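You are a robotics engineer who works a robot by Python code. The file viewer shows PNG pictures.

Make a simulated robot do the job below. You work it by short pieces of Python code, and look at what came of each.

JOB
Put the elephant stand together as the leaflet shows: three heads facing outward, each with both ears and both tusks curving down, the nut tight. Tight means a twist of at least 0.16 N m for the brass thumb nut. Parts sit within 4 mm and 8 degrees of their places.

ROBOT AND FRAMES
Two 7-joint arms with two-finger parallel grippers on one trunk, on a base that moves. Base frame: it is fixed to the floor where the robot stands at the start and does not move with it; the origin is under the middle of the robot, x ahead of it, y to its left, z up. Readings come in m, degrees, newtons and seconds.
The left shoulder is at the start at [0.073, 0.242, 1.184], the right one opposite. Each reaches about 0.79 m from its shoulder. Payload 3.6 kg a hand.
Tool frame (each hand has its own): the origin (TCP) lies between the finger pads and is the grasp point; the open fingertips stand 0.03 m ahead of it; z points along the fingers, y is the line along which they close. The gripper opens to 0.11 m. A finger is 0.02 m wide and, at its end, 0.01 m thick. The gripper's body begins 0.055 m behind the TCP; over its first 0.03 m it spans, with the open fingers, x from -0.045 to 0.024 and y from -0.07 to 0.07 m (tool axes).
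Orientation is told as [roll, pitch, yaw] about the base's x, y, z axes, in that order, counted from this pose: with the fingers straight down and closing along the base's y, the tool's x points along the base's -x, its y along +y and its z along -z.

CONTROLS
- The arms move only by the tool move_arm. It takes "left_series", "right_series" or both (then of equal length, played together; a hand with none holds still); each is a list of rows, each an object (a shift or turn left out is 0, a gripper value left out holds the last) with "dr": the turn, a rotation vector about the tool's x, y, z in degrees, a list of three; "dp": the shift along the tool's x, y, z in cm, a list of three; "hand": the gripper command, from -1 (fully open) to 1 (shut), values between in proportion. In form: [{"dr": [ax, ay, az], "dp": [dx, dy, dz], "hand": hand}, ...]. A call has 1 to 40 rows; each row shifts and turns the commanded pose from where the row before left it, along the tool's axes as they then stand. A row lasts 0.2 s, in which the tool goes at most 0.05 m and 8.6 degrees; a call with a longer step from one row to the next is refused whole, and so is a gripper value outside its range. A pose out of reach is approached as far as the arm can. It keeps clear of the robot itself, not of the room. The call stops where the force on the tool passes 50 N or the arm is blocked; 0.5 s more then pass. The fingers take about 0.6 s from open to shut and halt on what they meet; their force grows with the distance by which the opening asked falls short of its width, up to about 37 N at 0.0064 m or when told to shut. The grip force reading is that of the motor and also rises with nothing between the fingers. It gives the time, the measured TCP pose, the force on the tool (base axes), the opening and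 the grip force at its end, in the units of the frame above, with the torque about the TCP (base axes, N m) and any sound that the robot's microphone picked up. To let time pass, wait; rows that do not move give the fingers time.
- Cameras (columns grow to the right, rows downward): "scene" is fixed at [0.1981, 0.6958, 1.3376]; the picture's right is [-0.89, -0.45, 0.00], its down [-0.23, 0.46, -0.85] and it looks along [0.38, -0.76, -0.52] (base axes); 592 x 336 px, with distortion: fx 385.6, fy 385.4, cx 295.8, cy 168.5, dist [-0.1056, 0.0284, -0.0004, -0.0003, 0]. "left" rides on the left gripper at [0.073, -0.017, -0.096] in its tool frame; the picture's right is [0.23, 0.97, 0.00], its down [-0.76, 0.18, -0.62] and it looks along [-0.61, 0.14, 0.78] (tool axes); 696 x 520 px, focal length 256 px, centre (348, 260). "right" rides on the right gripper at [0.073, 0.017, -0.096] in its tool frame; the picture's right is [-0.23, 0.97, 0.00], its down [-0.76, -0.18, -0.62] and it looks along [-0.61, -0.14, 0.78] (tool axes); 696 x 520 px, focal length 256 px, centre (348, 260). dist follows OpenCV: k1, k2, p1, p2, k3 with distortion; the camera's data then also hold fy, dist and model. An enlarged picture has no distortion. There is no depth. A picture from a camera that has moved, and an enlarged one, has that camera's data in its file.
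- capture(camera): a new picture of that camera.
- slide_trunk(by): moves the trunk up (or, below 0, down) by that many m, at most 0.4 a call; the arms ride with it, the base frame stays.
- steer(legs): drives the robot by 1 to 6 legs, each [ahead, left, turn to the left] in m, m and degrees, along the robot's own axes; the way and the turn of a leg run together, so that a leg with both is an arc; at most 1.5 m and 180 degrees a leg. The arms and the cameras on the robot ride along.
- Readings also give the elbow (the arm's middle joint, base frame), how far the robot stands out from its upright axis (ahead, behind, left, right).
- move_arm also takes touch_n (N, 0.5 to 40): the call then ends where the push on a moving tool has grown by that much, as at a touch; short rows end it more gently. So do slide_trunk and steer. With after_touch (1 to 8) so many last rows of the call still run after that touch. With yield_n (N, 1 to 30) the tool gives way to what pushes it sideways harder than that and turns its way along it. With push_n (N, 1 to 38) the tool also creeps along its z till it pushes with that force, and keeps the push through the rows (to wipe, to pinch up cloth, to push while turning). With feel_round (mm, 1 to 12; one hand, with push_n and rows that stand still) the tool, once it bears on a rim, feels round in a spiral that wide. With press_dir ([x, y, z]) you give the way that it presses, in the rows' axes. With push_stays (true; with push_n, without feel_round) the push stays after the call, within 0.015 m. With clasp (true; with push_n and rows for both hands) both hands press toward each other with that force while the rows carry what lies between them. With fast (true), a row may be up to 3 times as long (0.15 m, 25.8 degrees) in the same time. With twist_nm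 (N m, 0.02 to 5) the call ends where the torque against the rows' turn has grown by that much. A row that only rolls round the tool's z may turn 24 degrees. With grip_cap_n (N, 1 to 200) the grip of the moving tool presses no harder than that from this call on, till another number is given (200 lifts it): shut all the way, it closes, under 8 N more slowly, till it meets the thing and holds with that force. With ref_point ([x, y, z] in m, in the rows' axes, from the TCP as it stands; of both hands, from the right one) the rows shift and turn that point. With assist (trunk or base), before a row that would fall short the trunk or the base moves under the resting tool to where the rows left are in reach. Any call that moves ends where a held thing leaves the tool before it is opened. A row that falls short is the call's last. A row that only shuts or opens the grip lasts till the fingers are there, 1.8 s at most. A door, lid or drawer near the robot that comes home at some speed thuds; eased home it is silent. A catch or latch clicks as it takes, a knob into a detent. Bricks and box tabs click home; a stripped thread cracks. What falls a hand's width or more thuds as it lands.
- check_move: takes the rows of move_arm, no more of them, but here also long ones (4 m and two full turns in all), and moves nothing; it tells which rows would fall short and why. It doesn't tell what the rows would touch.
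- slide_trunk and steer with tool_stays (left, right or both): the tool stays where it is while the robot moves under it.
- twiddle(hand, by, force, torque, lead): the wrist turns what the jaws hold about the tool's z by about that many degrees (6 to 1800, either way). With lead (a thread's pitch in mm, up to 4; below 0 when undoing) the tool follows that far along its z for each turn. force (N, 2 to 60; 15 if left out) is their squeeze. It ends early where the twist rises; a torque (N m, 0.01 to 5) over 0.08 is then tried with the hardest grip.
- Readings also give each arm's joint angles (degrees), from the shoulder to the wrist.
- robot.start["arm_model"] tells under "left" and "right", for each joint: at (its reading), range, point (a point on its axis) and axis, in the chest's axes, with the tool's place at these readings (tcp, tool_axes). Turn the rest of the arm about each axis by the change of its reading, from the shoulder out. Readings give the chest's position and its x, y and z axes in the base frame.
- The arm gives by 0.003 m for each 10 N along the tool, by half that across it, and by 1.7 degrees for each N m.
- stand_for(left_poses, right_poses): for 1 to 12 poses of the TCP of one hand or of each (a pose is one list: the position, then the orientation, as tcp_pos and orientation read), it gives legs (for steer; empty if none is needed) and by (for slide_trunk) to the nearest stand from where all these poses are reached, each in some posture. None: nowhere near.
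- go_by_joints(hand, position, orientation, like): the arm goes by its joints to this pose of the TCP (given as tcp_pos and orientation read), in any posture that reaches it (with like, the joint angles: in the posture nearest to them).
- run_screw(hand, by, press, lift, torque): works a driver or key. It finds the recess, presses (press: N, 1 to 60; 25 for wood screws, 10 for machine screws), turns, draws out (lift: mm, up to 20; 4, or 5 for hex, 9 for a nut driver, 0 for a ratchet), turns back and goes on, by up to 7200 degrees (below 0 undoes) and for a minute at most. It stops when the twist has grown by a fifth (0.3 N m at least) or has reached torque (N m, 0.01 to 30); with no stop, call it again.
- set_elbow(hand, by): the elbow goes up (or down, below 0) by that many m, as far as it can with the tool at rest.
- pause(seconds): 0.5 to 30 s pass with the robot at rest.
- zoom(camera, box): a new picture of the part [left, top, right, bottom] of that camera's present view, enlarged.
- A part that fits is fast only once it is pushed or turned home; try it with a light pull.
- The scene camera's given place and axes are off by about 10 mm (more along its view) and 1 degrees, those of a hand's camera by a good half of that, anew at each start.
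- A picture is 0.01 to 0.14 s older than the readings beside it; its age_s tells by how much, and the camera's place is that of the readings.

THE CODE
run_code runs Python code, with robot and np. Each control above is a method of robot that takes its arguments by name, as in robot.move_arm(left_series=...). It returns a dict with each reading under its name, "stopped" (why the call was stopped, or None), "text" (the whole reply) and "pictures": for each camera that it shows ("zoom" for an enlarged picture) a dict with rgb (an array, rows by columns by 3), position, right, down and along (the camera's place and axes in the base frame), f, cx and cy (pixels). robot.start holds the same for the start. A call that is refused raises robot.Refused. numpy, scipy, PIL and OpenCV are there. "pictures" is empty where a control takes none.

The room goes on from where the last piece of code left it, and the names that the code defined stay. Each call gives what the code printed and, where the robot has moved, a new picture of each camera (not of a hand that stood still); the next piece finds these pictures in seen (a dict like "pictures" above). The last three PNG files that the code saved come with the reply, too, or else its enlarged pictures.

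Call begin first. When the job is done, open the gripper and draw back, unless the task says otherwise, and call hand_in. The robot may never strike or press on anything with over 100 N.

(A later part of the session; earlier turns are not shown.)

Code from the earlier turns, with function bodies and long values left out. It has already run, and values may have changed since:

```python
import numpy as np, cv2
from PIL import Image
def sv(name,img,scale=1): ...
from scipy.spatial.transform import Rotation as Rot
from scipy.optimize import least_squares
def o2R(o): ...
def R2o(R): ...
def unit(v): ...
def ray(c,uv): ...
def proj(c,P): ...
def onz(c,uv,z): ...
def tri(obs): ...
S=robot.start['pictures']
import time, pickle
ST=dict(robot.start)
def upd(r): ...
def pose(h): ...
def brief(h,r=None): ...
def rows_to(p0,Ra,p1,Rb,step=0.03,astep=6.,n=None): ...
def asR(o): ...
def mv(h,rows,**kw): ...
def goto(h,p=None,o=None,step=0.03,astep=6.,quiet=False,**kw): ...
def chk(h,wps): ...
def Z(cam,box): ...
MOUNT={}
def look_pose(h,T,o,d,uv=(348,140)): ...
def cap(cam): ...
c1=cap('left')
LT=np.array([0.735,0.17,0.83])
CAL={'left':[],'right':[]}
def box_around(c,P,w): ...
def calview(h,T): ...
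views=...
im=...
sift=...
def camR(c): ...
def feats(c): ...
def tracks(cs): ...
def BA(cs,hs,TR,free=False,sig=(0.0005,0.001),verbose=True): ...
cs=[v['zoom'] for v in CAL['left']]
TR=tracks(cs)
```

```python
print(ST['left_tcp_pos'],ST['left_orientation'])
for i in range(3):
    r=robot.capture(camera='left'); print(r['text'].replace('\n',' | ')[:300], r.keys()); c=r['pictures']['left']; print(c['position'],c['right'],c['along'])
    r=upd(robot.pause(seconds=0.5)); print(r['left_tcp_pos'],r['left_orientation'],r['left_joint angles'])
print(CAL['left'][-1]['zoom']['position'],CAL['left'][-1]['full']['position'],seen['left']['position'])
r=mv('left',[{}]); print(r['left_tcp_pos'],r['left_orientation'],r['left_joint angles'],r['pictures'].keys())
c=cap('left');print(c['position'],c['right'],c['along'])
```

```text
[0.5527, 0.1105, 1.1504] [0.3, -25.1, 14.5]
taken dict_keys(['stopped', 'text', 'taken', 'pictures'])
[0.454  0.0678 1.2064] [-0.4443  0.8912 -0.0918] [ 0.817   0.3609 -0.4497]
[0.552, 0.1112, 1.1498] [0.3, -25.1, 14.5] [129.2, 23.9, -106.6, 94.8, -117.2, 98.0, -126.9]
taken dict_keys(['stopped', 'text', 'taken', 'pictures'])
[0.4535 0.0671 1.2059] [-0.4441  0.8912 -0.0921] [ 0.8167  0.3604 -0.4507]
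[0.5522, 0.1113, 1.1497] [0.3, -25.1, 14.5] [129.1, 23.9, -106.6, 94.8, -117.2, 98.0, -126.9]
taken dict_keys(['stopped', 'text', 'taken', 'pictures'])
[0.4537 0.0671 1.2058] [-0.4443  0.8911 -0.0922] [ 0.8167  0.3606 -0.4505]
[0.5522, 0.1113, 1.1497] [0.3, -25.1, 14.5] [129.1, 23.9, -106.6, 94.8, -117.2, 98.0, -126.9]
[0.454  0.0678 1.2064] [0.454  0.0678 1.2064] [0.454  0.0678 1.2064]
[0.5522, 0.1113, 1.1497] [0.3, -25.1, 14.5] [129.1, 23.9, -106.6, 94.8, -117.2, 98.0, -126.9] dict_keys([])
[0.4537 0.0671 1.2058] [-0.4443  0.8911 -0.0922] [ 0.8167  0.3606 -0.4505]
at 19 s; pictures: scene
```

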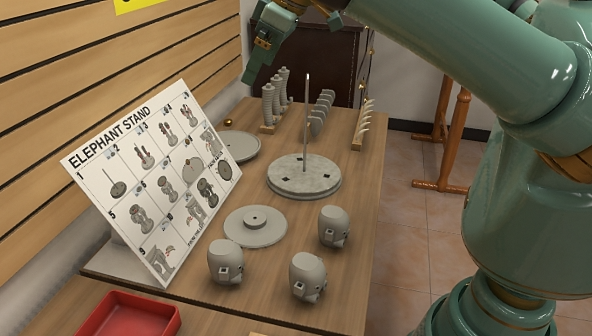

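```python
def rest(t=0.5): return upd(robot.pause(seconds=t))
def calview(h,T,w=330):
    rest(); c=cap(h); z=Z(h,box_around(c,T,w))
    CAL[h].append(dict(full=c,zoom=z,pose=pose(h)))
def safe_view(p,o):
    R=asR(o)
    # finger tips and body corners must stay above z=0.99 and clear of the rod
    pts=np.array([p+R@np.array(q) for q in [(0,.06,.03),(0,-.06,.03),(-.045,.07,-.055),(-.045,-.07,-.055),(.09,0,-.09)]])
    rod=(np.linalg.norm(pts[:,:2]-[.57,-.11],axis=1)<0.13)&(pts[:,2]<1.08)
    return pts[:,2].min()>0.975 and not rod.any()
rng=np.random.default_rng(1)
CAL['left']=[]
n=0
for k in range(200):
    o=[rng.uniform(-28,28),rng.uniform(-50,-5),rng.uniform(-45,65)]; d=rng.uniform(.28,.46)
    uv=(rng.uniform(280,420),rng.uniform(100,170))
    p=look_pose('left',LT,o,d,uv)
    if not safe_view(p,o) or p[1]<0.06: continue
    if 'every row' not in chk('left',[(p,o)]): continue
    goto('left',p,o,step=0.04,astep=8,quiet=True); calview('left',LT); n+=1
    if n>=26: break
print(n,k)
cs=[v['zoom'] for v in CAL['left']]
TRl=tracks(cs);print(len(TRl))
D2,X=BA(cs,['left']*len(cs),TRl,free=True)
```

```text
26 105
1028
obs 9597 median px 0.21882096758672043
left [-3.175   0.6384 -0.7765] [ 0.6051 -0.6164  0.079 ]
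[[ 1.1641  0.2197 -0.2345  0.0441 -0.0534 -0.0415]
 [-0.0916  0.2839  0.1347 -0.088  -0.0388  0.0312]
 [-0.1478 -0.1212  0.5791 -0.0123  0.1107 -0.0341]
 [ 0.594   0.2668  0.4046  0.0436  0.0408 -0.0123]
 [-0.2264 -0.3886 -0.1385  0.0688  0.0206 -0.0334]
 [-0.6158 -0.1814  1.0225  0.0201  0.0257 -0.0363]
 [ 0.132  -0.2715 -0.4539 -0.0728  0.0174  0.0623]
 [-0.0346 -1.06    0.7204 -0.0328 -0.0294  0.0249]
 [-1.3929 -0.8709  0.0437  0.0638 -0.1026  0.0073]
 [ 0.0321 -0.9406 -0.5941 -0.0393  0.0141  0.0198]
 [-0.2785  0.2572 -0.3945  0.0022 -0.1228 -0.0159]
 [-0.3868 -0.0301 -0.4564 -0.0046  0.027  -0.0648]
 [-0.6153 -0.0367 -0.6206  0.0118 -0.0481  0.1339]
 [-0.4674  0.267   0.1259 -0.0679 -0.0074 -0.0498]
 [ 0.462  -0.5569  0.7977  0.008   0.0792 -0.0317]
 [-0.4481  0.8673 -0.1686  0.021  -0.0495  0.0298]
 [-0.4194  0.361  -0.0901 -0.0398 -0.0124  0.0305]
 [ 0.3363  0.9694  0.201  -0.0813  0.0236  0.0696]
 [ 0.6991 -1.0056  0.209   0.097   0.0449 -0.0231]
 [ 0.1193 -0.0444  0.2765 -0.0473 -0.0138  0.0679]
 [ 0.7598  0.0337  1.3104  0.0122  0.0197  0.0675]
 [ 0.0527  0.1552 -0.1549  0.0298  0.0005 -0.0543]
 [-0.3265  0.3437 -0.7573  0.0572  0.0871 -0.0765]
 [ 0.6077  0.0573 -0.3466 -0.0566 -0.0522  0.0253]
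 [ 0.1288  0.149  -0.3965  0.0014  0.0388 -0.0086]
 [ 0.4374  0.4946 -0.0566  0.0436 -0.039  -0.0254]]
at 70 s; pictures: scene, left, 219_zoom.png, 225_zoom.png, 231_zoom.png
```

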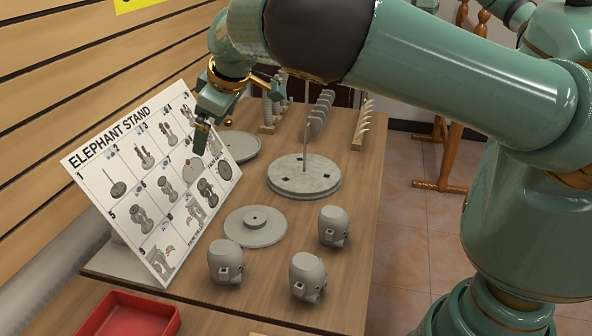

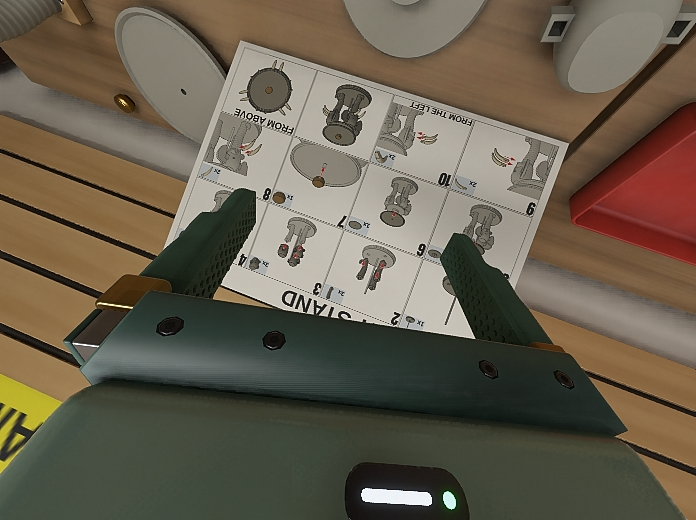

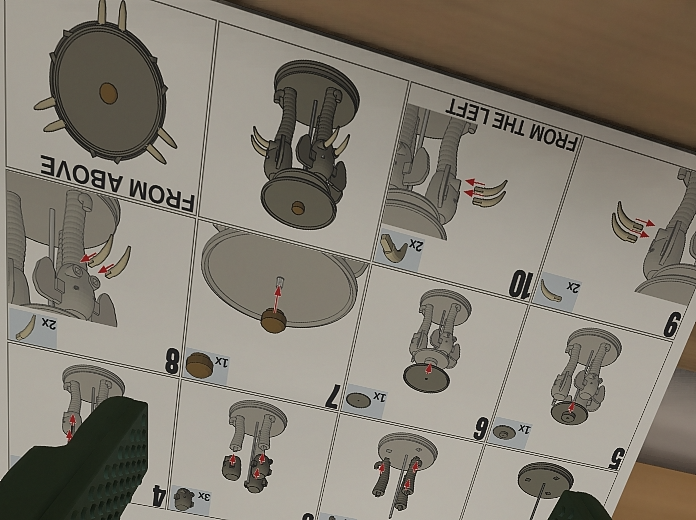

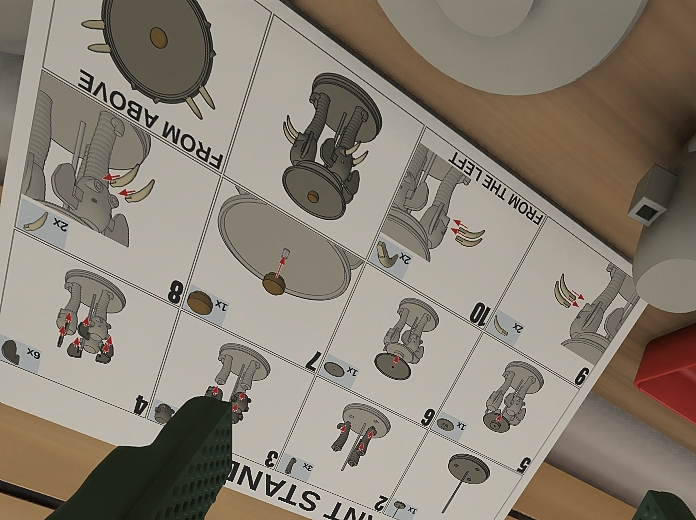

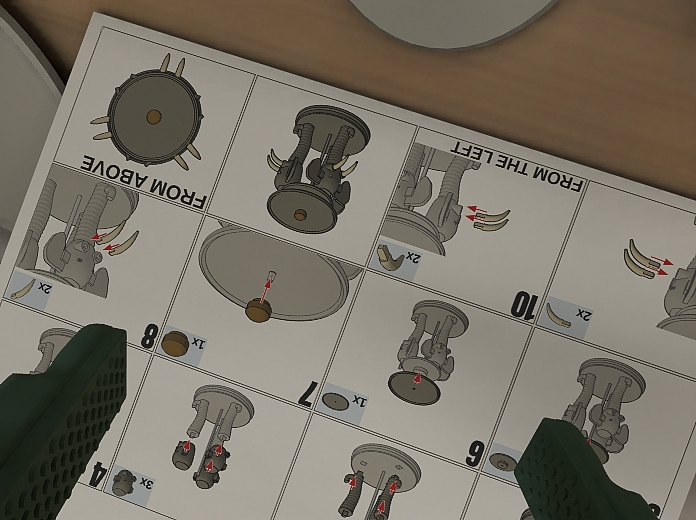

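```python
def mean_mount(h):
    ts=[];rs=[]
    for v in CAL[h]:
        p,R=v['pose'];c=v['full'];ts.append(R.T@(c['position']-p));rs.append(R.T@camR(c))
    ts=np.array(ts);Rm=Rot.from_matrix(np.array(rs)).mean()
    print(h,'mount',ts.mean(0)*1000,'sd',ts.std(0)*1000,'rot sd',np.degrees((Rm.inv()*Rot.from_matrix(np.array(rs))).as_rotvec().std(0)))
    return ts.mean(0),Rm.as_matrix()
MOUNT['left']=mean_mount('left');print(MOUNT['left'][1])
def fuse(h,c,ps,w=0.5):
    t,Rm=MOUNT[h];p,R=ps;Rc=camR(c)
    R2=Rc@Rm.T; Rf=R@Rot.from_rotvec(w*Rot.from_matrix(R.T@R2).as_rotvec()).as_matrix()
    pf=(1-w)*p+w*(c['position']-Rf@t)
    return pf,Rf
def setcam(c,P,R):
    c=dict(c);c['position']=P;c['right'],c['down'],c['along']=R.T;return c
for w in(0,0.5):
    cs2=[]
    for v in CAL['left']:
        p,R=fuse('left',v['zoom'],v['pose'],w);t,Rm=MOUNT['left'];cs2.append(setcam(v['zoom'],p+R@t,R@Rm))
    import io,contextlib
    f=io.StringIO()
    with contextlib.redirect_stdout(f): Dl,Xl=BA(cs2,['left']*len(cs2),TRl,free=True)
    L=f.getvalue().split('\n');print(w,L[:2]);E=np.array([[float(a) for a in l.replace('[','').replace(']','').split()] for l in L[2:] if l.strip()]);print(E.std(0))
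print(chk('left',[([0.36,0.36,1.15],[0,0,20])]))
goto('left',[0.40,0.36,1.15],[0,-10,20])
n=0
for k in range(60):
    o=[rng.uniform(-10,45),rng.uniform(-50,-5),rng.uniform(-30,90)]; d=rng.uniform(.30,.5)
    p=look_pose('right',LT,o,d,(rng.uniform(280,420),rng.uniform(100,170)))
    if safe_view(p,o): print(np.round(o),p,chk('right',[([0.4,-0.25,1.17],[0,-15,20]),(p,o)])[:90])
```

```text
left mount [ 72.1776 -17.115  -96.5571] sd [0.7492 0.7262 0.7324] rot sd [0.0973 0.0981 0.0721]
[[ 0.2276 -0.7617 -0.6067]
 [ 0.9738  0.1779  0.142 ]
 [-0.0002 -0.6231  0.7822]]
0 ['obs 9597 median px 0.2177115730336472', 'left [-2.0074  0.2424 -1.077 ] [ 0.6396 -0.6364  0.0334]']
[0.5174 0.4878 0.5547 0.0765 0.0603 0.0517]
0.5 ['obs 9597 median px 0.21784575828623653', 'left [-2.5798  0.4323 -0.8765] [ 0.623  -0.6233  0.0589]']
[0.4288 0.4059 0.4104 0.0483 0.0392 0.0361]
every row is in reach
left p [0.3985 0.3622 1.1518] o [0.0, -9.9, 20.0] F [0.2, -0.1, -0.6] T [0.0, -0.02, 0.02] w 0.1102 g 0.2 stop: None
[  2. -28. -18.] [0.5352 0.1723 1.044 ] right hand would fall short: row 8 (row 8: joint 2 at its end (1 is at the shoulder); shor
[ 34. -10.  87.] [0.8598 0.1538 1.0756] right hand would fall short: row 7, 8, 9, 10 (row 7: the arm is stretched; short by 0.055 
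[ 14. -14.  -2.] [0.6403 0.0339 1.1603] every row is in reach
[ -3. -28.  13.] [0.5703 0.1262 1.0793] every row is in reach
[ 14. -10.  70.] [0.7617 0.037  1.1822] right hand would fall short: row 7, 8 (row 7: the arm is stretched; short by 0.073 m and 9
[ 14. -37.  48.] [ 0.6987 -0.1121  1.0942] every row is in reach
[  3. -15.  55.] [0.5951 0.1023 1.1587] every row is in reach
[  7. -18. -26.] [0.6993 0.234  1.0182] right hand would fall short: row 8, 9 (row 8: joint 2 at its end (1 is at the shoulder); s
[  8. -36.  65.] [ 0.7487 -0.0004  1.0297] right hand would fall short: row 8 (row 8: the arm is stretched; short by 0.066 m and 7.0 
[ 15. -19.  74.] [0.8045 0.0285 1.0504] right hand would fall short: row 7, 8, 9 (row 7: the arm is stretched; short by 0.009 m an
[ 29. -11.   3.] [ 0.7028 -0.0708  1.0648] right hand would fall short: row 7 (row 7: the arm is stretched; short by 0.005 m and 0.0 
[-2. -6.  2.] [0.6944 0.0849 1.2007] right hand would fall short: row 7, 8 (row 7: the arm is stretched; short by 0.026 m and 1
[  7. -34.  -7.] [0.4783 0.0857 1.109 ] every row is in reach
[ 5. -7. 18.] [0.6983 0.1511 1.0611] right hand would fall short: row 8, 9 (row 8: joint 2 at its end (1 is at the shoulder); s
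[ 32. -45.  84.] [ 0.791  -0.0812  1.0326] right hand would fall short: row 7, 8 (row 7: the arm is stretched; short by 0.073 m and 1
[ 18. -47.  82.] [ 0.8217 -0.1051  1.094 ] right hand would fall short: row 7, 8 (row 7: the arm is stretched; short by 0.065 m and 1
[ -4. -17.  11.] [0.6678 0.2253 1.0124] right hand would fall short: row 8, 9 (row 8: joint 2 at its end (1 is at the shoulder); s
[ 37. -11.  14.] [ 0.7538 -0.0983  1.0446] right hand would fall short: row 8 (row 8: the arm is stretched; short by 0.08 m and 8.0 d
[  1. -21.   2.] [0.6845 0.172  1.0677] right hand would fall short: row 8, 9 (row 8: joint 2 at its end (1 is at the shoulder); s
[ 14. -48.  -1.] [0.5773 0.1281 1.0142] every row is in reach
[ 16. -19.  11.] [ 0.6338 -0.0361  1.1388] every row is in reach
[ -8. -15.  -1.] [0.6218 0.1974 1.0568] right hand would fall short: row 8, 9 (row 8: joint 2 at its end (1 is at the shoulder); s
[  6. -29.  45.] [0.5965 0.0644 1.1112] every row is in reach
[ 21. -19.   8.] [0.6458 0.0359 1.1652] every row is in reach
[ -9. -21.  -2.] [0.6098 0.303  1.1733] right hand would fall short: row 8, 9 (row 8: joint 2 at its end (1 is at the shoulder); s
[ 44. -27.  81.] [0.9037 0.0244 1.1084] right hand would fall short: row 6, 7, 8, 9 (row 6: the arm is stretched; short by 0.017 m
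[ 11. -10.  10.] [0.6982 0.1033 1.1103] right hand would fall short: row 8 (row 8: the arm is stretched; short by 0.087 m and 2.0 
[ 44. -10.  90.] [1.0347 0.1051 1.0682] right hand would fall short: row 7, 8, 9, 10, 11 (row 7: the arm is stretched; short by 0.
[ 10. -27.  63.] [ 0.7785 -0.0398  1.1157] right hand would fall short: row 7, 8 (row 7: the arm is stretched; short by 0.021 m and 2
[  3. -21.  33.] [0.6332 0.1422 1.1231] right hand would fall short: row 8 (row 8: joint 2 at its end (1 is at the shoulder); shor
[  8. -23.   0.] [0.6134 0.0713 1.0989] every row is in reach
[ 16. -24.  14.] [0.6495 0.1416 1.0545] right hand would fall short: row 8 (row 8: joint 2 at its end (1 is at the shoulder); shor
at 73 s; pictures: scene, left
```

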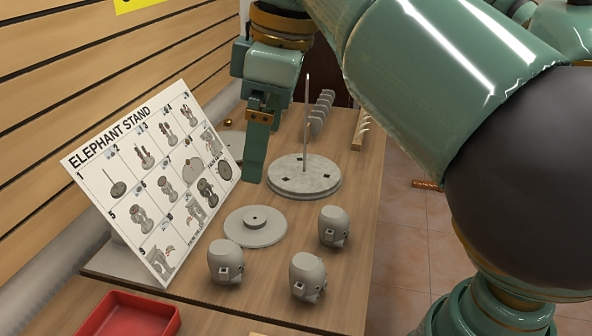

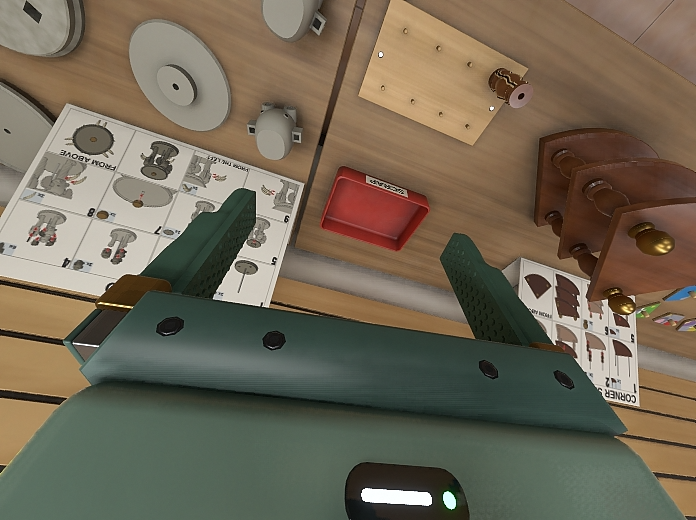

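```python
def blank(): 
    Image.new('RGB',(8,8)).save('blank.png')
def hand_pts(p,o):
    R=asR(o); return np.array([p+R@np.array(q) for q in [(0,.06,.03),(0,-.06,.03),(-.045,.07,-.055),(-.045,-.07,-.055),(.1,0,-.09)]])
goto('right',[0.4,-0.25,1.17],[0,-15,20])
goto('right',[0.56,0.0,1.16],[5,-25,20])
n=0
for k in range(700):
    o=[rng.uniform(-20,35),rng.uniform(-50,0),rng.uniform(-40,75)]; d=rng.uniform(.33,.5)
    p=look_pose('right',LT,o,d,(rng.uniform(280,420),rng.uniform(90,170)))
    if hand_pts(p,o)[:,2].min()<1.07 or p[1]>0.15 or p[0]>0.72 or p[1]<-0.1: continue
    if 'every row' not in chk('right',[(p,o)]): continue
    goto('right',p,o,step=0.04,astep=8,quiet=True); calview('right',LT,280); n+=1
    if n>=30: break
print(n,k)
MOUNT['right']=mean_mount('right')
cs=[];hs=[]
for h in('left','right'):
    for v in CAL[h]:
        p,R=fuse(h,v['zoom'],v['pose'],.5);t,Rm=MOUNT[h];cs.append(setcam(v['zoom'],p+R@t,R@Rm));hs.append(h)
pickle.dump((CAL,MOUNT),open('cal.pkl','wb'))
blank()
```

```text
right p [ 0.4025 -0.2503  1.1701] o [-0.2, -15.3, 20.2] F [0.8, 0.5, -0.8] T [-0.01, -0.01, 0.0] w 0.1101 g 0.1 stop: None
right p [ 0.5601 -0.0011  1.1584] o [5.4, -24.9, 19.5] F [0.2, 0.1, -0.2] T [-0.01, 0.02, -0.03] w 0.1101 g 0.0 stop: None
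25 699
right mount [ 72.178   17.0442 -96.1805] sd [0.6985 0.8124 0.6569] rot sd [0.0895 0.0787 0.0644]
at 131 s; pictures: scene, right, blank.png
```

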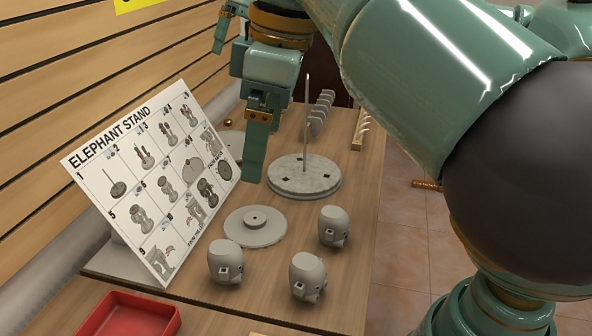

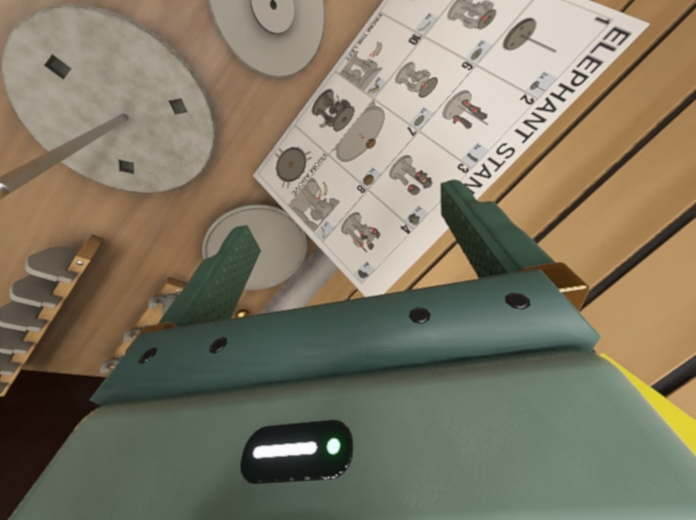

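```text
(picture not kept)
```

```python
t0=time.time()
TRa=tracks(cs);print(len(TRa),time.time()-t0)
TRb=sorted(TRa,key=lambda t:-len(t))
both=[t for t in TRb if len({hs[i] for i,_ in t})==2]
print(len(both),sum(len(t) for t in both))
TRb=both[:200]
f=io.StringIO()
with contextlib.redirect_stdout(f): DD,XL=BA(cs,hs,TRb,free=True,sig=(0.00037,0.0008))
L=f.getvalue().split('\n');print(L[:3]);E=np.array([[float(a) for a in l.replace('[','').replace(']','').split()] for l in L[3:] if l.strip()]);print(E[:26].std(0),E[26:].std(0),time.time()-t0)
```

```text
2922 117.18627262115479
1481 22563
['obs 7309 median px 0.2791432194264571', 'left [-2.4238 -0.0582 -0.4239] [ 0.643  -0.6255  0.0386]', 'right [ 3.4348  4.5908 -3.8604] [ 0.2593 -0.0244  0.0724]']
[0.3779 0.3741 0.38   0.0391 0.0326 0.0366] [0.2476 0.3353 0.4002 0.0314 0.0398 0.0387] 154.56561279296875
at 131 s; pictures: none, as the robot has not moved
```

```python
TM={h:(MOUNT[h][0]+MOUNT[h][1]@DD[h][:3],MOUNT[h][1]@Rot.from_rotvec(DD[h][3:]).as_matrix()) for h in DD}
print(TM)
pickle.dump((TM,MOUNT,DD,XL),open('tm.pkl','wb'))
def fix(h,c,ps=None):
    p,R=fuse(h,c,ps or pose(h),.5);t,Rm=TM[h];c=setcam(c,p+R@t,R@Rm);c['tcp']=(p,R);c['hand']=h;return c
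def V(h,box=None):
    return fix(h,cap(h) if box is None else Z(h,box))
def VZ(h,P,w=116):
    c=V(h); return V(h,box_around(c,P,w))
def toolcam(c):
    t,Rm=TM[c['hand']]; return setcam(c,t,Rm)
def draw(c,segs=(),pts=(),scale=1.5,grid=True,col=(255,0,0)):
    im=cv2.resize(c['rgb'],None,fx=scale,fy=scale,interpolation=cv2.INTER_CUBIC).copy()
    def q(P): return tuple(int(round(a)) for a in ((proj(c,P)+0.5)*scale-0.5)*16)
    for s in segs:
        for a,b in zip(s[:-1],s[1:]): cv2.line(im,q(a),q(b),col,1,cv2.LINE_AA,4)
    for P in pts: cv2.circle(im,q(P),40,(0,255,255),1,cv2.LINE_AA,4)
    if grid:
        H,W=c['rgb'].shape[:2]
        for u in range(0,W,50):
            for v in range(0,H,50):
                x,y=int((u+.5)*scale),int((v+.5)*scale); cv2.drawMarker(im,(x,y),(255,255,0),cv2.MARKER_CROSS,5,1)
                if v==0 and u%100==0: cv2.putText(im,str(u),(x+2,y+12),0,.4,(255,255,0),1)
                if u==0 and v%100==0 and v: cv2.putText(im,str(v),(x+2,y+12),0,.4,(255,255,0),1)
    return im
def fing(w):
    s=[]
    for sg in(1,-1):
        y=sg*w/2;y2=y+sg*.01
        s.append([(.01,y,-.03),(.01,y,.03),(-.01,y,.03),(-.01,y,-.03)]);s.append([(.01,y,.03),(.01,y2,.03),(.01,y2,0)])
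    return s
ims=[]
for h in('left','right'):
    c=V(h,[190,140,530,300]); ims.append(draw(toolcam(c),fing(.11),pts=[(0,0,0)])[150:650])
sv('a.png',np.vstack(ims))
```

```text
{'left': (array([ 0.0719, -0.0195, -0.0969]), array([[ 0.2205, -0.7686, -0.6005],
       [ 0.9754,  0.1788,  0.1293],
       [ 0.008 , -0.6143,  0.7891]])), 'right': (array([ 0.0702,  0.0201, -0.1021]), array([[-0.2286, -0.7639, -0.6035],
       [ 0.9735, -0.1796, -0.1414],
       [-0.0004, -0.6198,  0.7848]]))}
at 131 s; pictures: a.png
```

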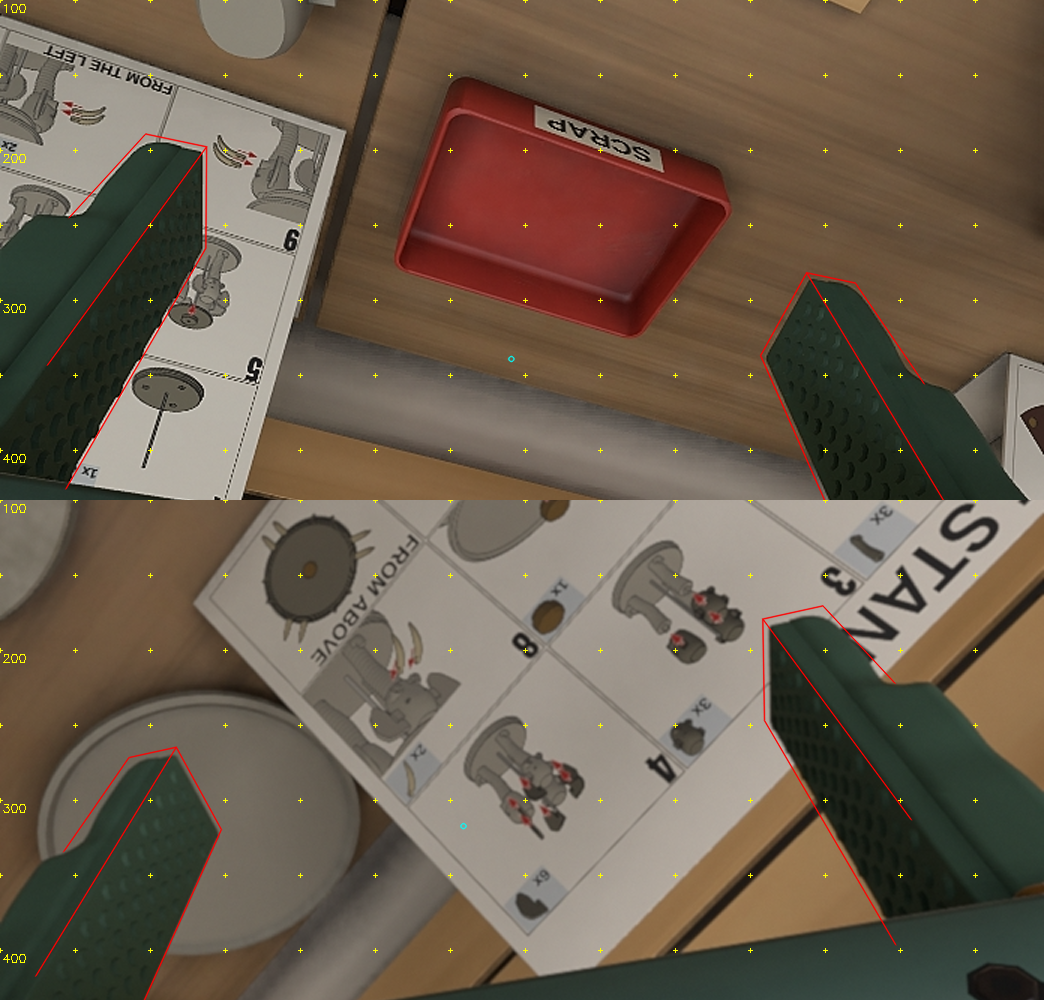

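```python
BC=np.array([0.565,-0.105,0.785])
SV={}
def survey(h,name,T,o,d,w=200,uv=(348,130),move=True):
    if move:
        p=look_pose(h,T,o,d,uv); t=chk(h,[(p,o)])
        if 'every row' not in t: print('unreachable',p,t[:150]); return None
        goto(h,p,o,step=0.04,astep=8)
    rest(); c=V(h); z=V(h,box_around(c,T,w)); SV.setdefault(name,[]).append(z); return z
for o in([0,-5,10],[0,0,70],[0,0,-30]):
    print(look_pose('right',BC,o,0.45,(348,100)))
z1=survey('right','base',BC,[0,-5,10],0.46,uv=(348,100),w=170)
z2=survey('right','base',BC,[0,-5,70],0.46,uv=(348,100),w=170)
z3=survey('right','base',BC,[0,-5,-40],0.46,uv=(348,100),w=170)
for i,z in enumerate(SV['base']): sv(f'z{i}.png',draw(z))
```

```text
[ 0.5579 -0.1118  1.1366]
[ 0.5778 -0.0857  1.1359]
[ 0.5818 -0.121   1.1359]
right p [ 0.5566 -0.1104  1.1475] o [-0.2, -5.1, 9.8] F [0.6, -1.1, -1.0] T [0.05, 0.0, 0.01] w 0.1101 g 0.0 stop: None
right p [ 0.5651 -0.1173  1.147 ] o [0.2, -5.3, 70.2] F [-0.2, 0.6, -0.2] T [-0.01, 0.02, 0.0] w 0.1101 g 0.1 stop: None
right p [ 0.5537 -0.1005  1.1457] o [-0.2, -5.4, -40.3] F [-0.6, -0.7, -0.2] T [-0.01, 0.0, 0.0] w 0.1101 g 0.0 stop: None
at 140 s; pictures: scene, right, z0.png, z1.png, z2.png
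```

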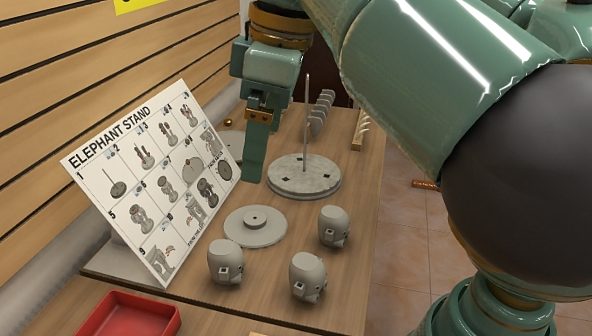

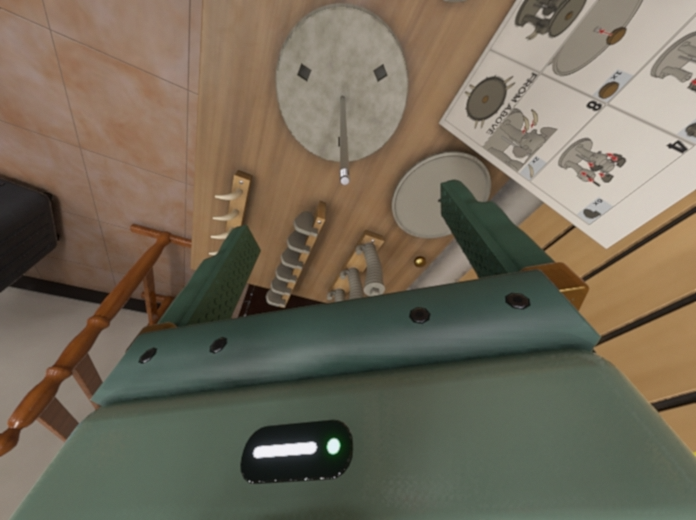

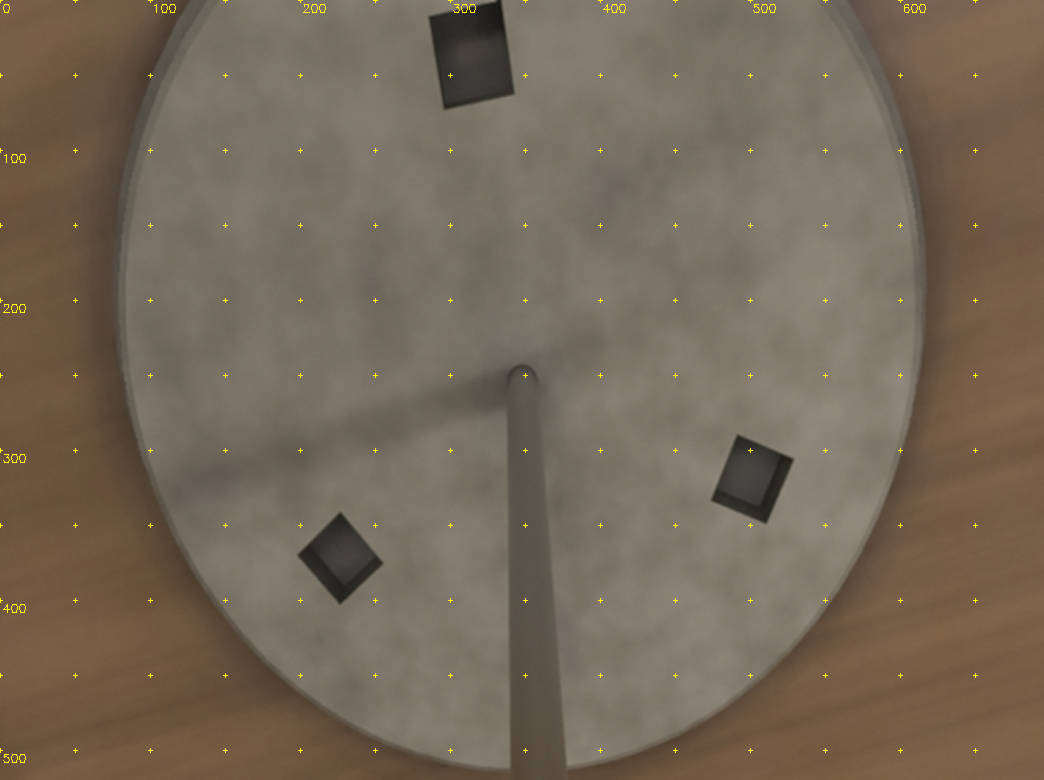

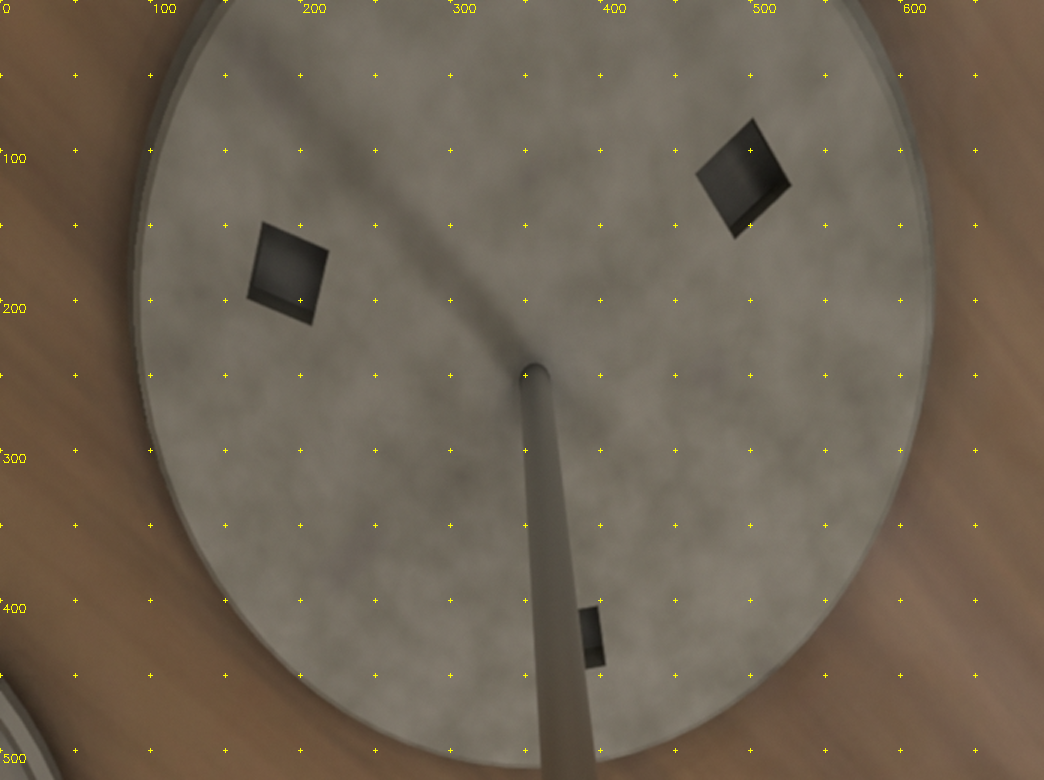

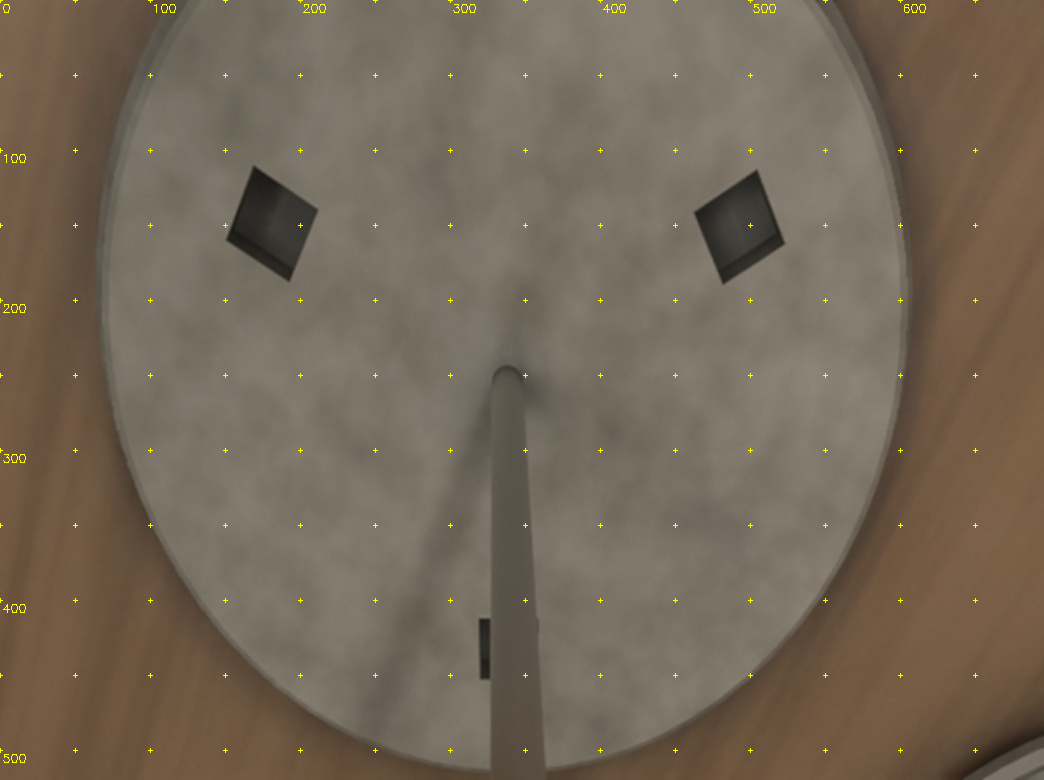

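```python
from scipy.ndimage import map_coordinates,gaussian_filter
def gray(c,s=1.0):
    k='g%.1f'%s
    if k not in c: c[k]=gaussian_filter(c['rgb'].astype(float).mean(2),s)
    return c[k]
def edgefit(cs,model,x0,free=None,search=(14,8,4,3),nper=8,ming=0.8,prior=None,verbose=True,trim=.12):
    # model(x,ci)-> list of (A,B,inside_point or None,pol); pol=+1: inside is darker, -1: brighter, 0: either
    x=np.array(x0,float); free=list(range(len(x))) if free is None else free
    ts=np.linspace(trim,1-trim,nper)
    for sr in search:
        obs=[]
        for ci,c in enumerate(cs):
            g=gray(c);H,W=g.shape
            for ei,(A,B,I,pol) in enumerate(model(x,ci)):
                a,b=proj(c,A),proj(c,B);L=np.linalg.norm(b-a)
                if L<3: continue
                t=(b-a)/L;n=np.array([-t[1],t[0]])
                if I is not None and (proj(c,I)-a)@n>0: n=-n
                for s in ts:
                    m=a+s*(b-a)
                    if not(sr+2<m[0]<W-sr-2 and sr+2<m[1]<H-sr-2): continue
                    k=np.arange(-sr,sr+.01,.25)
                    pr=sum(map_coordinates(g,[(m[1]+k*n[1]+j*t[1]),(m[0]+k*n[0]+j*t[0])],order=1) for j in(-1,0,1))/3
                    d=np.gradient(gaussian_filter(pr,2))*4; d=d*pol if pol else np.abs(d)
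                    j=np.argmax(d*(1-0.3*(k/sr)**2))
                    if d[j]>ming and 0<j<len(k)-1: obs.append((ci,ei,m+k[j]*n))
        def res(y):
            xx=x.copy();xx[free]=y;M=[[(proj(c,e[0]),proj(c,e[1])) for e in model(xx,ci)] for ci,c in enumerate(cs)];r=[]
            for ci,ei,m in obs:
                a,b=M[ci][ei];t=(b-a)/np.linalg.norm(b-a);r.append(t[0]*(m-a)[1]-t[1]*(m-a)[0])
            if prior is not None: r+=list(prior(xx))
            return np.array(r)
        s=least_squares(res,x[free],loss='soft_l1',f_scale=0.8,x_scale='jac');x[free]=s.x
    if verbose: print('edgefit n',len(obs),'med',np.round(np.median(np.abs(s.fun[:len(obs)])),2),'p90',np.round(np.percentile(np.abs(s.fun[:len(obs)]),90),2))
    return x
def Rz(a): return Rot.from_euler('z',a,degrees=True).as_matrix()
def square(C,R,w,pol,h=None):
    h=h or w
    q=[C+R@np.array([a*w/2,b*h/2,0]) for a,b in[(1,1),(-1,1),(-1,-1),(1,-1)]]
    return [(q[i],q[(i+1)%4],C,pol) for i in range(4)]
def base_model(x,ci=0):
    E=[]
    for k in range(3):
        R=Rz(x[3]+120*k);E+=square(x[:3]+R@[x[4],0,0],R,x[5],1)
    return E
def segs(E): return [[e[0],e[1]] for e in E]
z=SV['base'][0]
P=[onz(z,uv,.785) for uv in[(314,37),(227,372),(502,319)]];print(P,np.mean(P,0))
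goto('right',[0.42,-0.2,1.13],[0,-10,10])
z4=survey('right','base',BC,[0,-25,15],0.30,uv=(348,120),w=260)
z5=survey('right','base',BC,[0,-25,65],0.33,uv=(348,120),w=240)
C=np.mean(P,0);d=P[0]-C
xb=edgefit(SV['base'][:3],base_model,[*C,np.degrees(np.arctan2(d[1],d[0])),np.linalg.norm(d),.017]);print(xb)
xb=edgefit(SV['base'],base_model,xb,search=(20,10,4,3));print(xb)
for c in SV['base']: print(edgefit([c],base_model,xb,free=[0,1,3,5],verbose=False))
sv('z0.png',draw(z4,segs(base_model(xb))));sv('z1.png',draw(z5,segs(base_model(xb))))
```

```text
[array([ 0.4993, -0.1124,  0.785 ]), array([ 0.6004, -0.1565,  0.785 ]), array([ 0.5882, -0.0465,  0.785 ])] [ 0.5626 -0.1052  0.785 ]
right p [ 0.4203 -0.2008  1.1295] o [0.3, -10.1, 10.3] F [-0.2, 0.8, -0.2] T [-0.01, 0.01, 0.03] w 0.1101 g 0.1 stop: None
right p [ 0.5071 -0.1299  0.9754] o [-0.1, -24.9, 14.8] F [1.0, 0.4, 0.3] T [0.0, 0.02, -0.01] w 0.1101 g 0.0 stop: None
right p [ 0.5333 -0.1788  0.9992] o [0.1, -25.3, 65.1] F [0.1, 0.1, -0.4] T [0.02, 0.01, 0.0] w 0.1101 g 0.1 stop: None
edgefit n 254 med 0.51 p90 1.48
[   0.5612   -0.1056    0.7897 -173.7367    0.0633    0.0162]
edgefit n 435 med 0.75 p90 2.0
[   0.5617   -0.106     0.7859 -173.7333    0.0637    0.0163]
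[   0.5625   -0.1053    0.7859 -173.7035    0.0637    0.0163]
[   0.5611   -0.1052    0.7859 -173.7439    0.0637    0.0163]
[   0.5615   -0.1062    0.7859 -173.6602    0.0637    0.0163]
[   0.5615   -0.1064    0.7859 -173.7069    0.0637    0.0163]
[   0.5619   -0.106     0.7859 -173.7737    0.0637    0.0162]
at 146 s; pictures: scene, right, z0.png, z1.png
```

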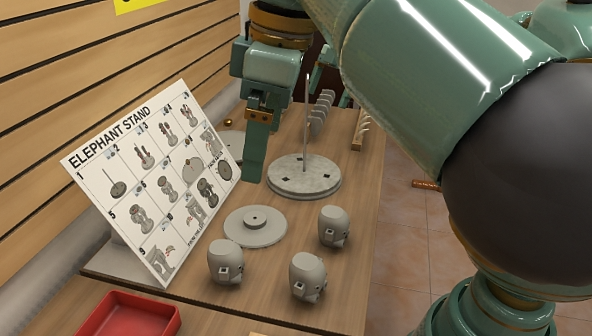

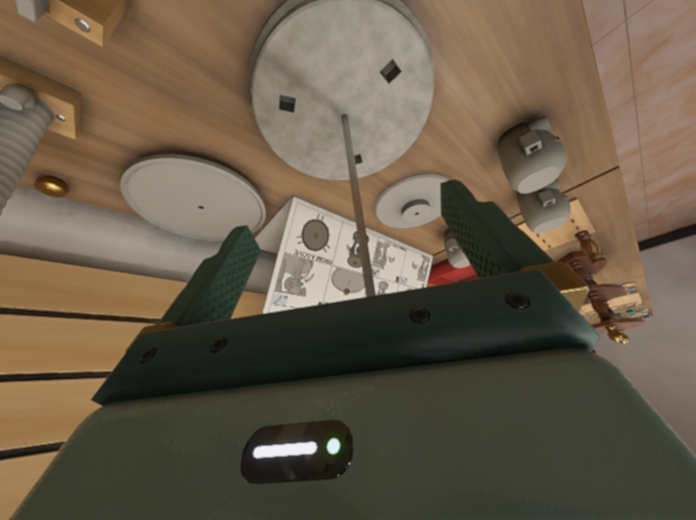

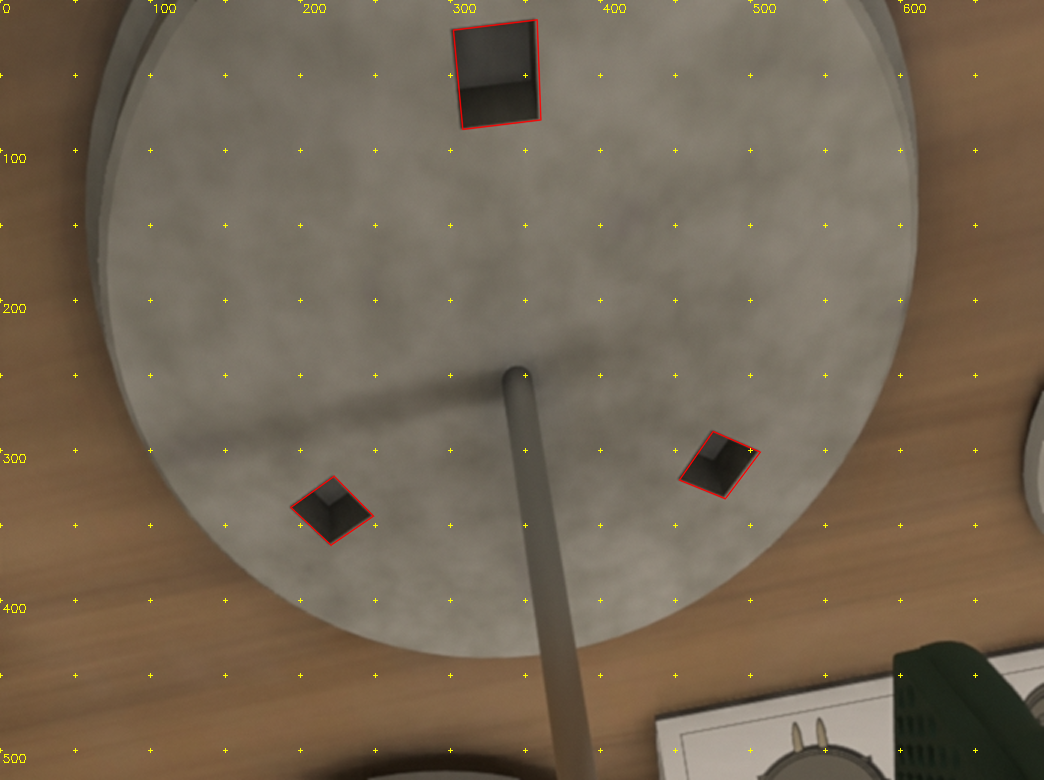

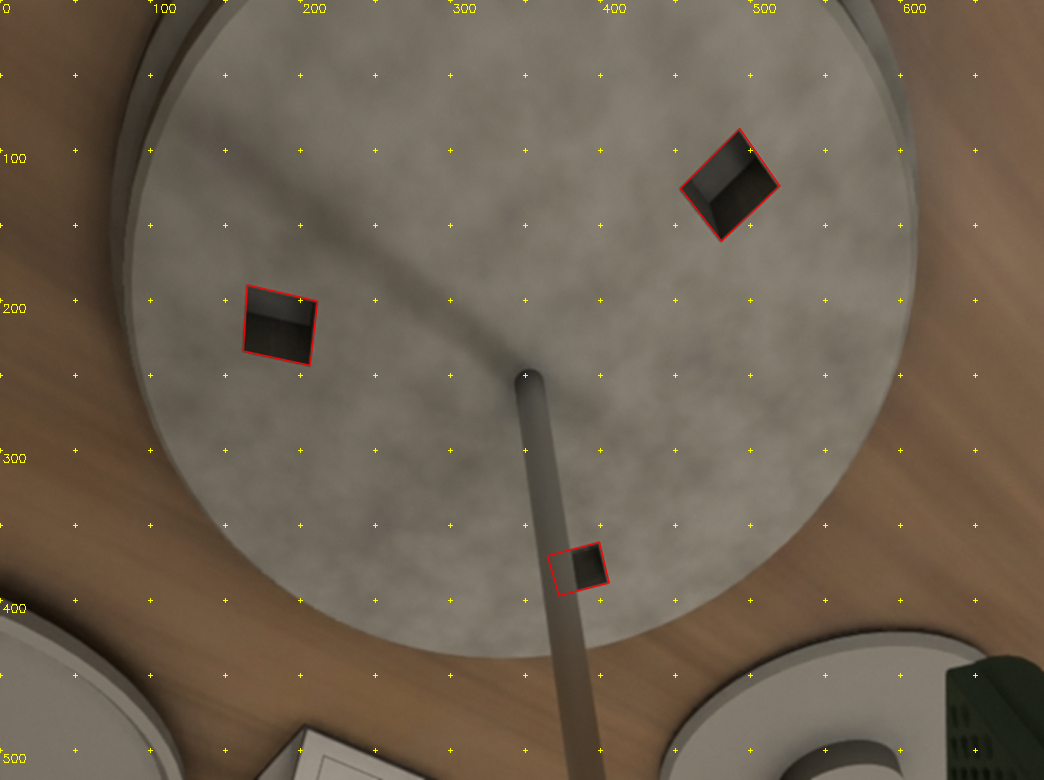

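```python
def hand_cloud(w=0.11):
    P=[]
    def bx(x0,x1,y0,y1,z0,z1,s=0.01):
        g=[np.linspace(a,b,max(2,int(np.ceil((b-a)/s))+1)) for a,b in((x0,x1),(y0,y1),(z0,z1))]
        G=np.stack(np.meshgrid(*g,indexing='ij'),-1); m=np.ones(G.shape[:3],bool); m[1:-1,1:-1,1:-1]=False
        P.append(G[m])
    for sg in(1,-1):
        a,b=sorted((sg*w/2,sg*(w/2+.01))); bx(-.01,.01,a,b,0,.03,.005)
        a,b=sorted((sg*w/2,sg*(w/2+.016))); bx(-.012,.012,a,b,-.055,0,.006)
    bx(-.045,.024,-.07,.07,-.085,-.055); bx(-.05,.045,-.075,.075,-.14,-.085)
    bx(.04,.10,-.045,.045,-.135,-.08); bx(-.05,.05,-.05,.05,-.24,-.14,.02)
    return np.vstack(P)
OB={}
def ob_cyl(name,xy,r,z0,z1): OB[name]=('c',np.array(xy[:2],float),r,z0,z1)
def ob_box(name,C,R,half): OB[name]=('b',np.array(C,float),R,np.array(half,float))
def ob_dist(o,P):
    if o[0]=='c':
        a=np.linalg.norm(P[:,:2]-o[1],axis=1)-o[2];b=np.maximum(o[3]-P[:,2],P[:,2]-o[4]);q=np.c_[a,b]
    else: q=np.abs((P-o[1])@o[2])-o[3]
    return np.linalg.norm(np.maximum(q,0),axis=1)+np.minimum(q.max(1),0)
def clear(wps,w=.11,skip=(),extra=None):
    C=hand_cloud(w); best={}
    if extra is not None: C=np.vstack([C,extra])
    wps=[(np.array(p,float),asR(o)) for p,o in wps]
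    if len(wps)==1: wps=wps*2
    for (p0,Ra),(p1,Rb) in zip(wps[:-1],wps[1:]):
        rv=Rot.from_matrix(Ra.T@Rb).as_rotvec();n=int(max(np.linalg.norm(p1-p0)/.01,np.linalg.norm(rv)/.06))+2
        for s in np.linspace(0,1,n):
            P=p0+s*(p1-p0)+C@(Ra@Rot.from_rotvec(rv*s).as_matrix()).T
            for k,o in OB.items():
                if k not in skip: best[k]=min(best.get(k,9),ob_dist(o,P).min())
    return {k:round(float(v),3) for k,v in sorted(best.items(),key=lambda a:a[1])[:4]}
ob_cyl('rod',xb,.004,.78,1.05);ob_cyl('base',xb,.1,.75,.786)
ob_box('table',[.7,0,.70],Rz(10),[.4,.8,.06])
def sgo(h,p,o,m=0.015,skip=(),extra=None,**kw):
    p=np.array(p,float)
    cl=clear([pose(h),(p,o)],ST[h+'_gripper_width'],skip,extra)
    if min(cl.values())<m: raise Exception(f'too close {cl}')
    t=chk(h,[(p,o)])
    if 'every row' not in t: raise Exception('reach: '+t)
    kw.setdefault('step',.04);kw.setdefault('astep',8)
    return goto(h,p,o,**kw)
print(clear([([0.5071,-0.1299,0.9754],[0,-25,15]),pose('right')]))
p,R=pose('right'); print(clear([(p,R),(p+[-.02,-.1,.03],R)]))
sgo('right',p+[-.02,-.1,.03],R,m=0.005)
sgo('right',[0.56,-0.42,1.08],[0,-10,10])
```

```text
{'rod': 0.037, 'base': 0.158, 'table': 0.184}
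{'rod': 0.06, 'base': 0.182, 'table': 0.208}
right p [ 0.5122 -0.2772  1.031 ] o [0.1, -25.3, 65.0] F [0.7, -0.3, 0.1] T [-0.04, -0.03, -0.01] w 0.1101 g 0.0 stop: None
right p [ 0.5613 -0.4204  1.0796] o [-0.3, -9.9, 10.0] F [-0.3, 0.7, -0.3] T [0.04, 0.0, 0.03] w 0.1101 g 0.0 stop: None
at 149 s; pictures: scene, right
```

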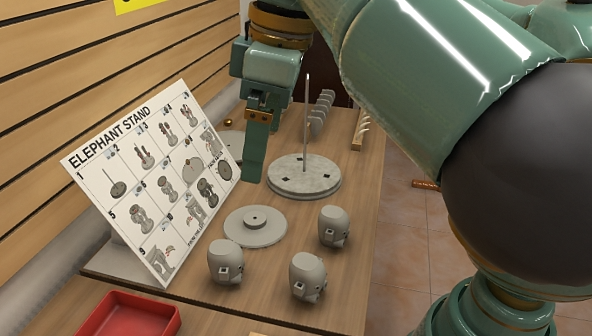

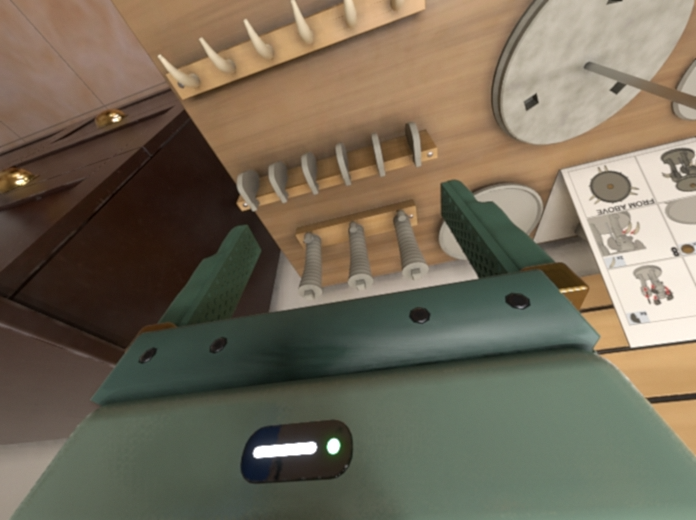

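```python
cA=V('right')
for n,a,b in [('tr1',(268,84),(417,274)),('tr2',(277,75),(360,288)),('tr3',(285,67),(311,296)),('tablecorner',(388,111),None)]:
    if b: print(n,tri([(S['scene'],a),(cA,b)]))
for uv in[(100,0),(185,110),(290,260)]: print('table edge',onz(cA,uv,.76))
for uv in[(350,2),(250,22),(355,30)]:
    o,d=ray(S['scene'],uv);print([o+d*(y-o[1])/d[1] for y in(-.7,-.8)])
TT=np.array([0.83,-0.46,0.87])
ob_box('trunks',[.84,-.46,.84],Rz(10),[.06,.16,.09])
ob_box('ears',[.67,-.47,.80],Rz(10),[.06,.17,.06])
ob_box('tusks',[.51,-.48,.80],Rz(10),[.04,.17,.04])
t1=survey('right','trunk',TT,[0,-25,10],0.30,w=300,uv=(348,150))
t2=survey('right','trunk',TT,[0,-35,-25],0.30,w=300,uv=(348,150))
for i,z in enumerate(SV['trunk']): sv(f'z{i}.png',draw(z))
```

```text
tr1 (array([ 0.799 , -0.3139,  0.927 ]), array([0.0104, 0.0104]))
tr2 (array([ 0.8192, -0.4051,  0.9296]), array([0.0078, 0.0078]))
tr3 (array([ 0.8321, -0.4876,  0.9324]), array([0.0091, 0.0091]))
table edge [ 0.4758 -0.6737  0.76  ]
table edge [ 0.5873 -0.6389  0.76  ]
table edge [ 0.9135 -0.5617  0.76  ]
[array([ 0.6842, -0.7   ,  1.144 ]), array([ 0.719 , -0.8   ,  1.1301])]
[array([ 1.1142, -0.7   ,  1.0386]), array([ 1.1798, -0.8   ,  1.0172])]
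[array([ 0.6584, -0.7   ,  1.0476]), array([ 0.6914, -0.8   ,  1.0268])]
unreachable [ 0.7452 -0.474   1.0431] right hand would fall short: row 2 (row 2: the arm is stretched; short by 0.05 m and 4.0 degrees; no clear posture reaches the last pose from here; it
right p [ 0.7241 -0.4116  1.0265] o [0.1, -34.8, -24.9] F [0.2, -1.0, 0.0] T [0.02, 0.02, 0.01] w 0.1101 g 0.1 stop: None
at 151 s; pictures: scene, right, z0.png
```

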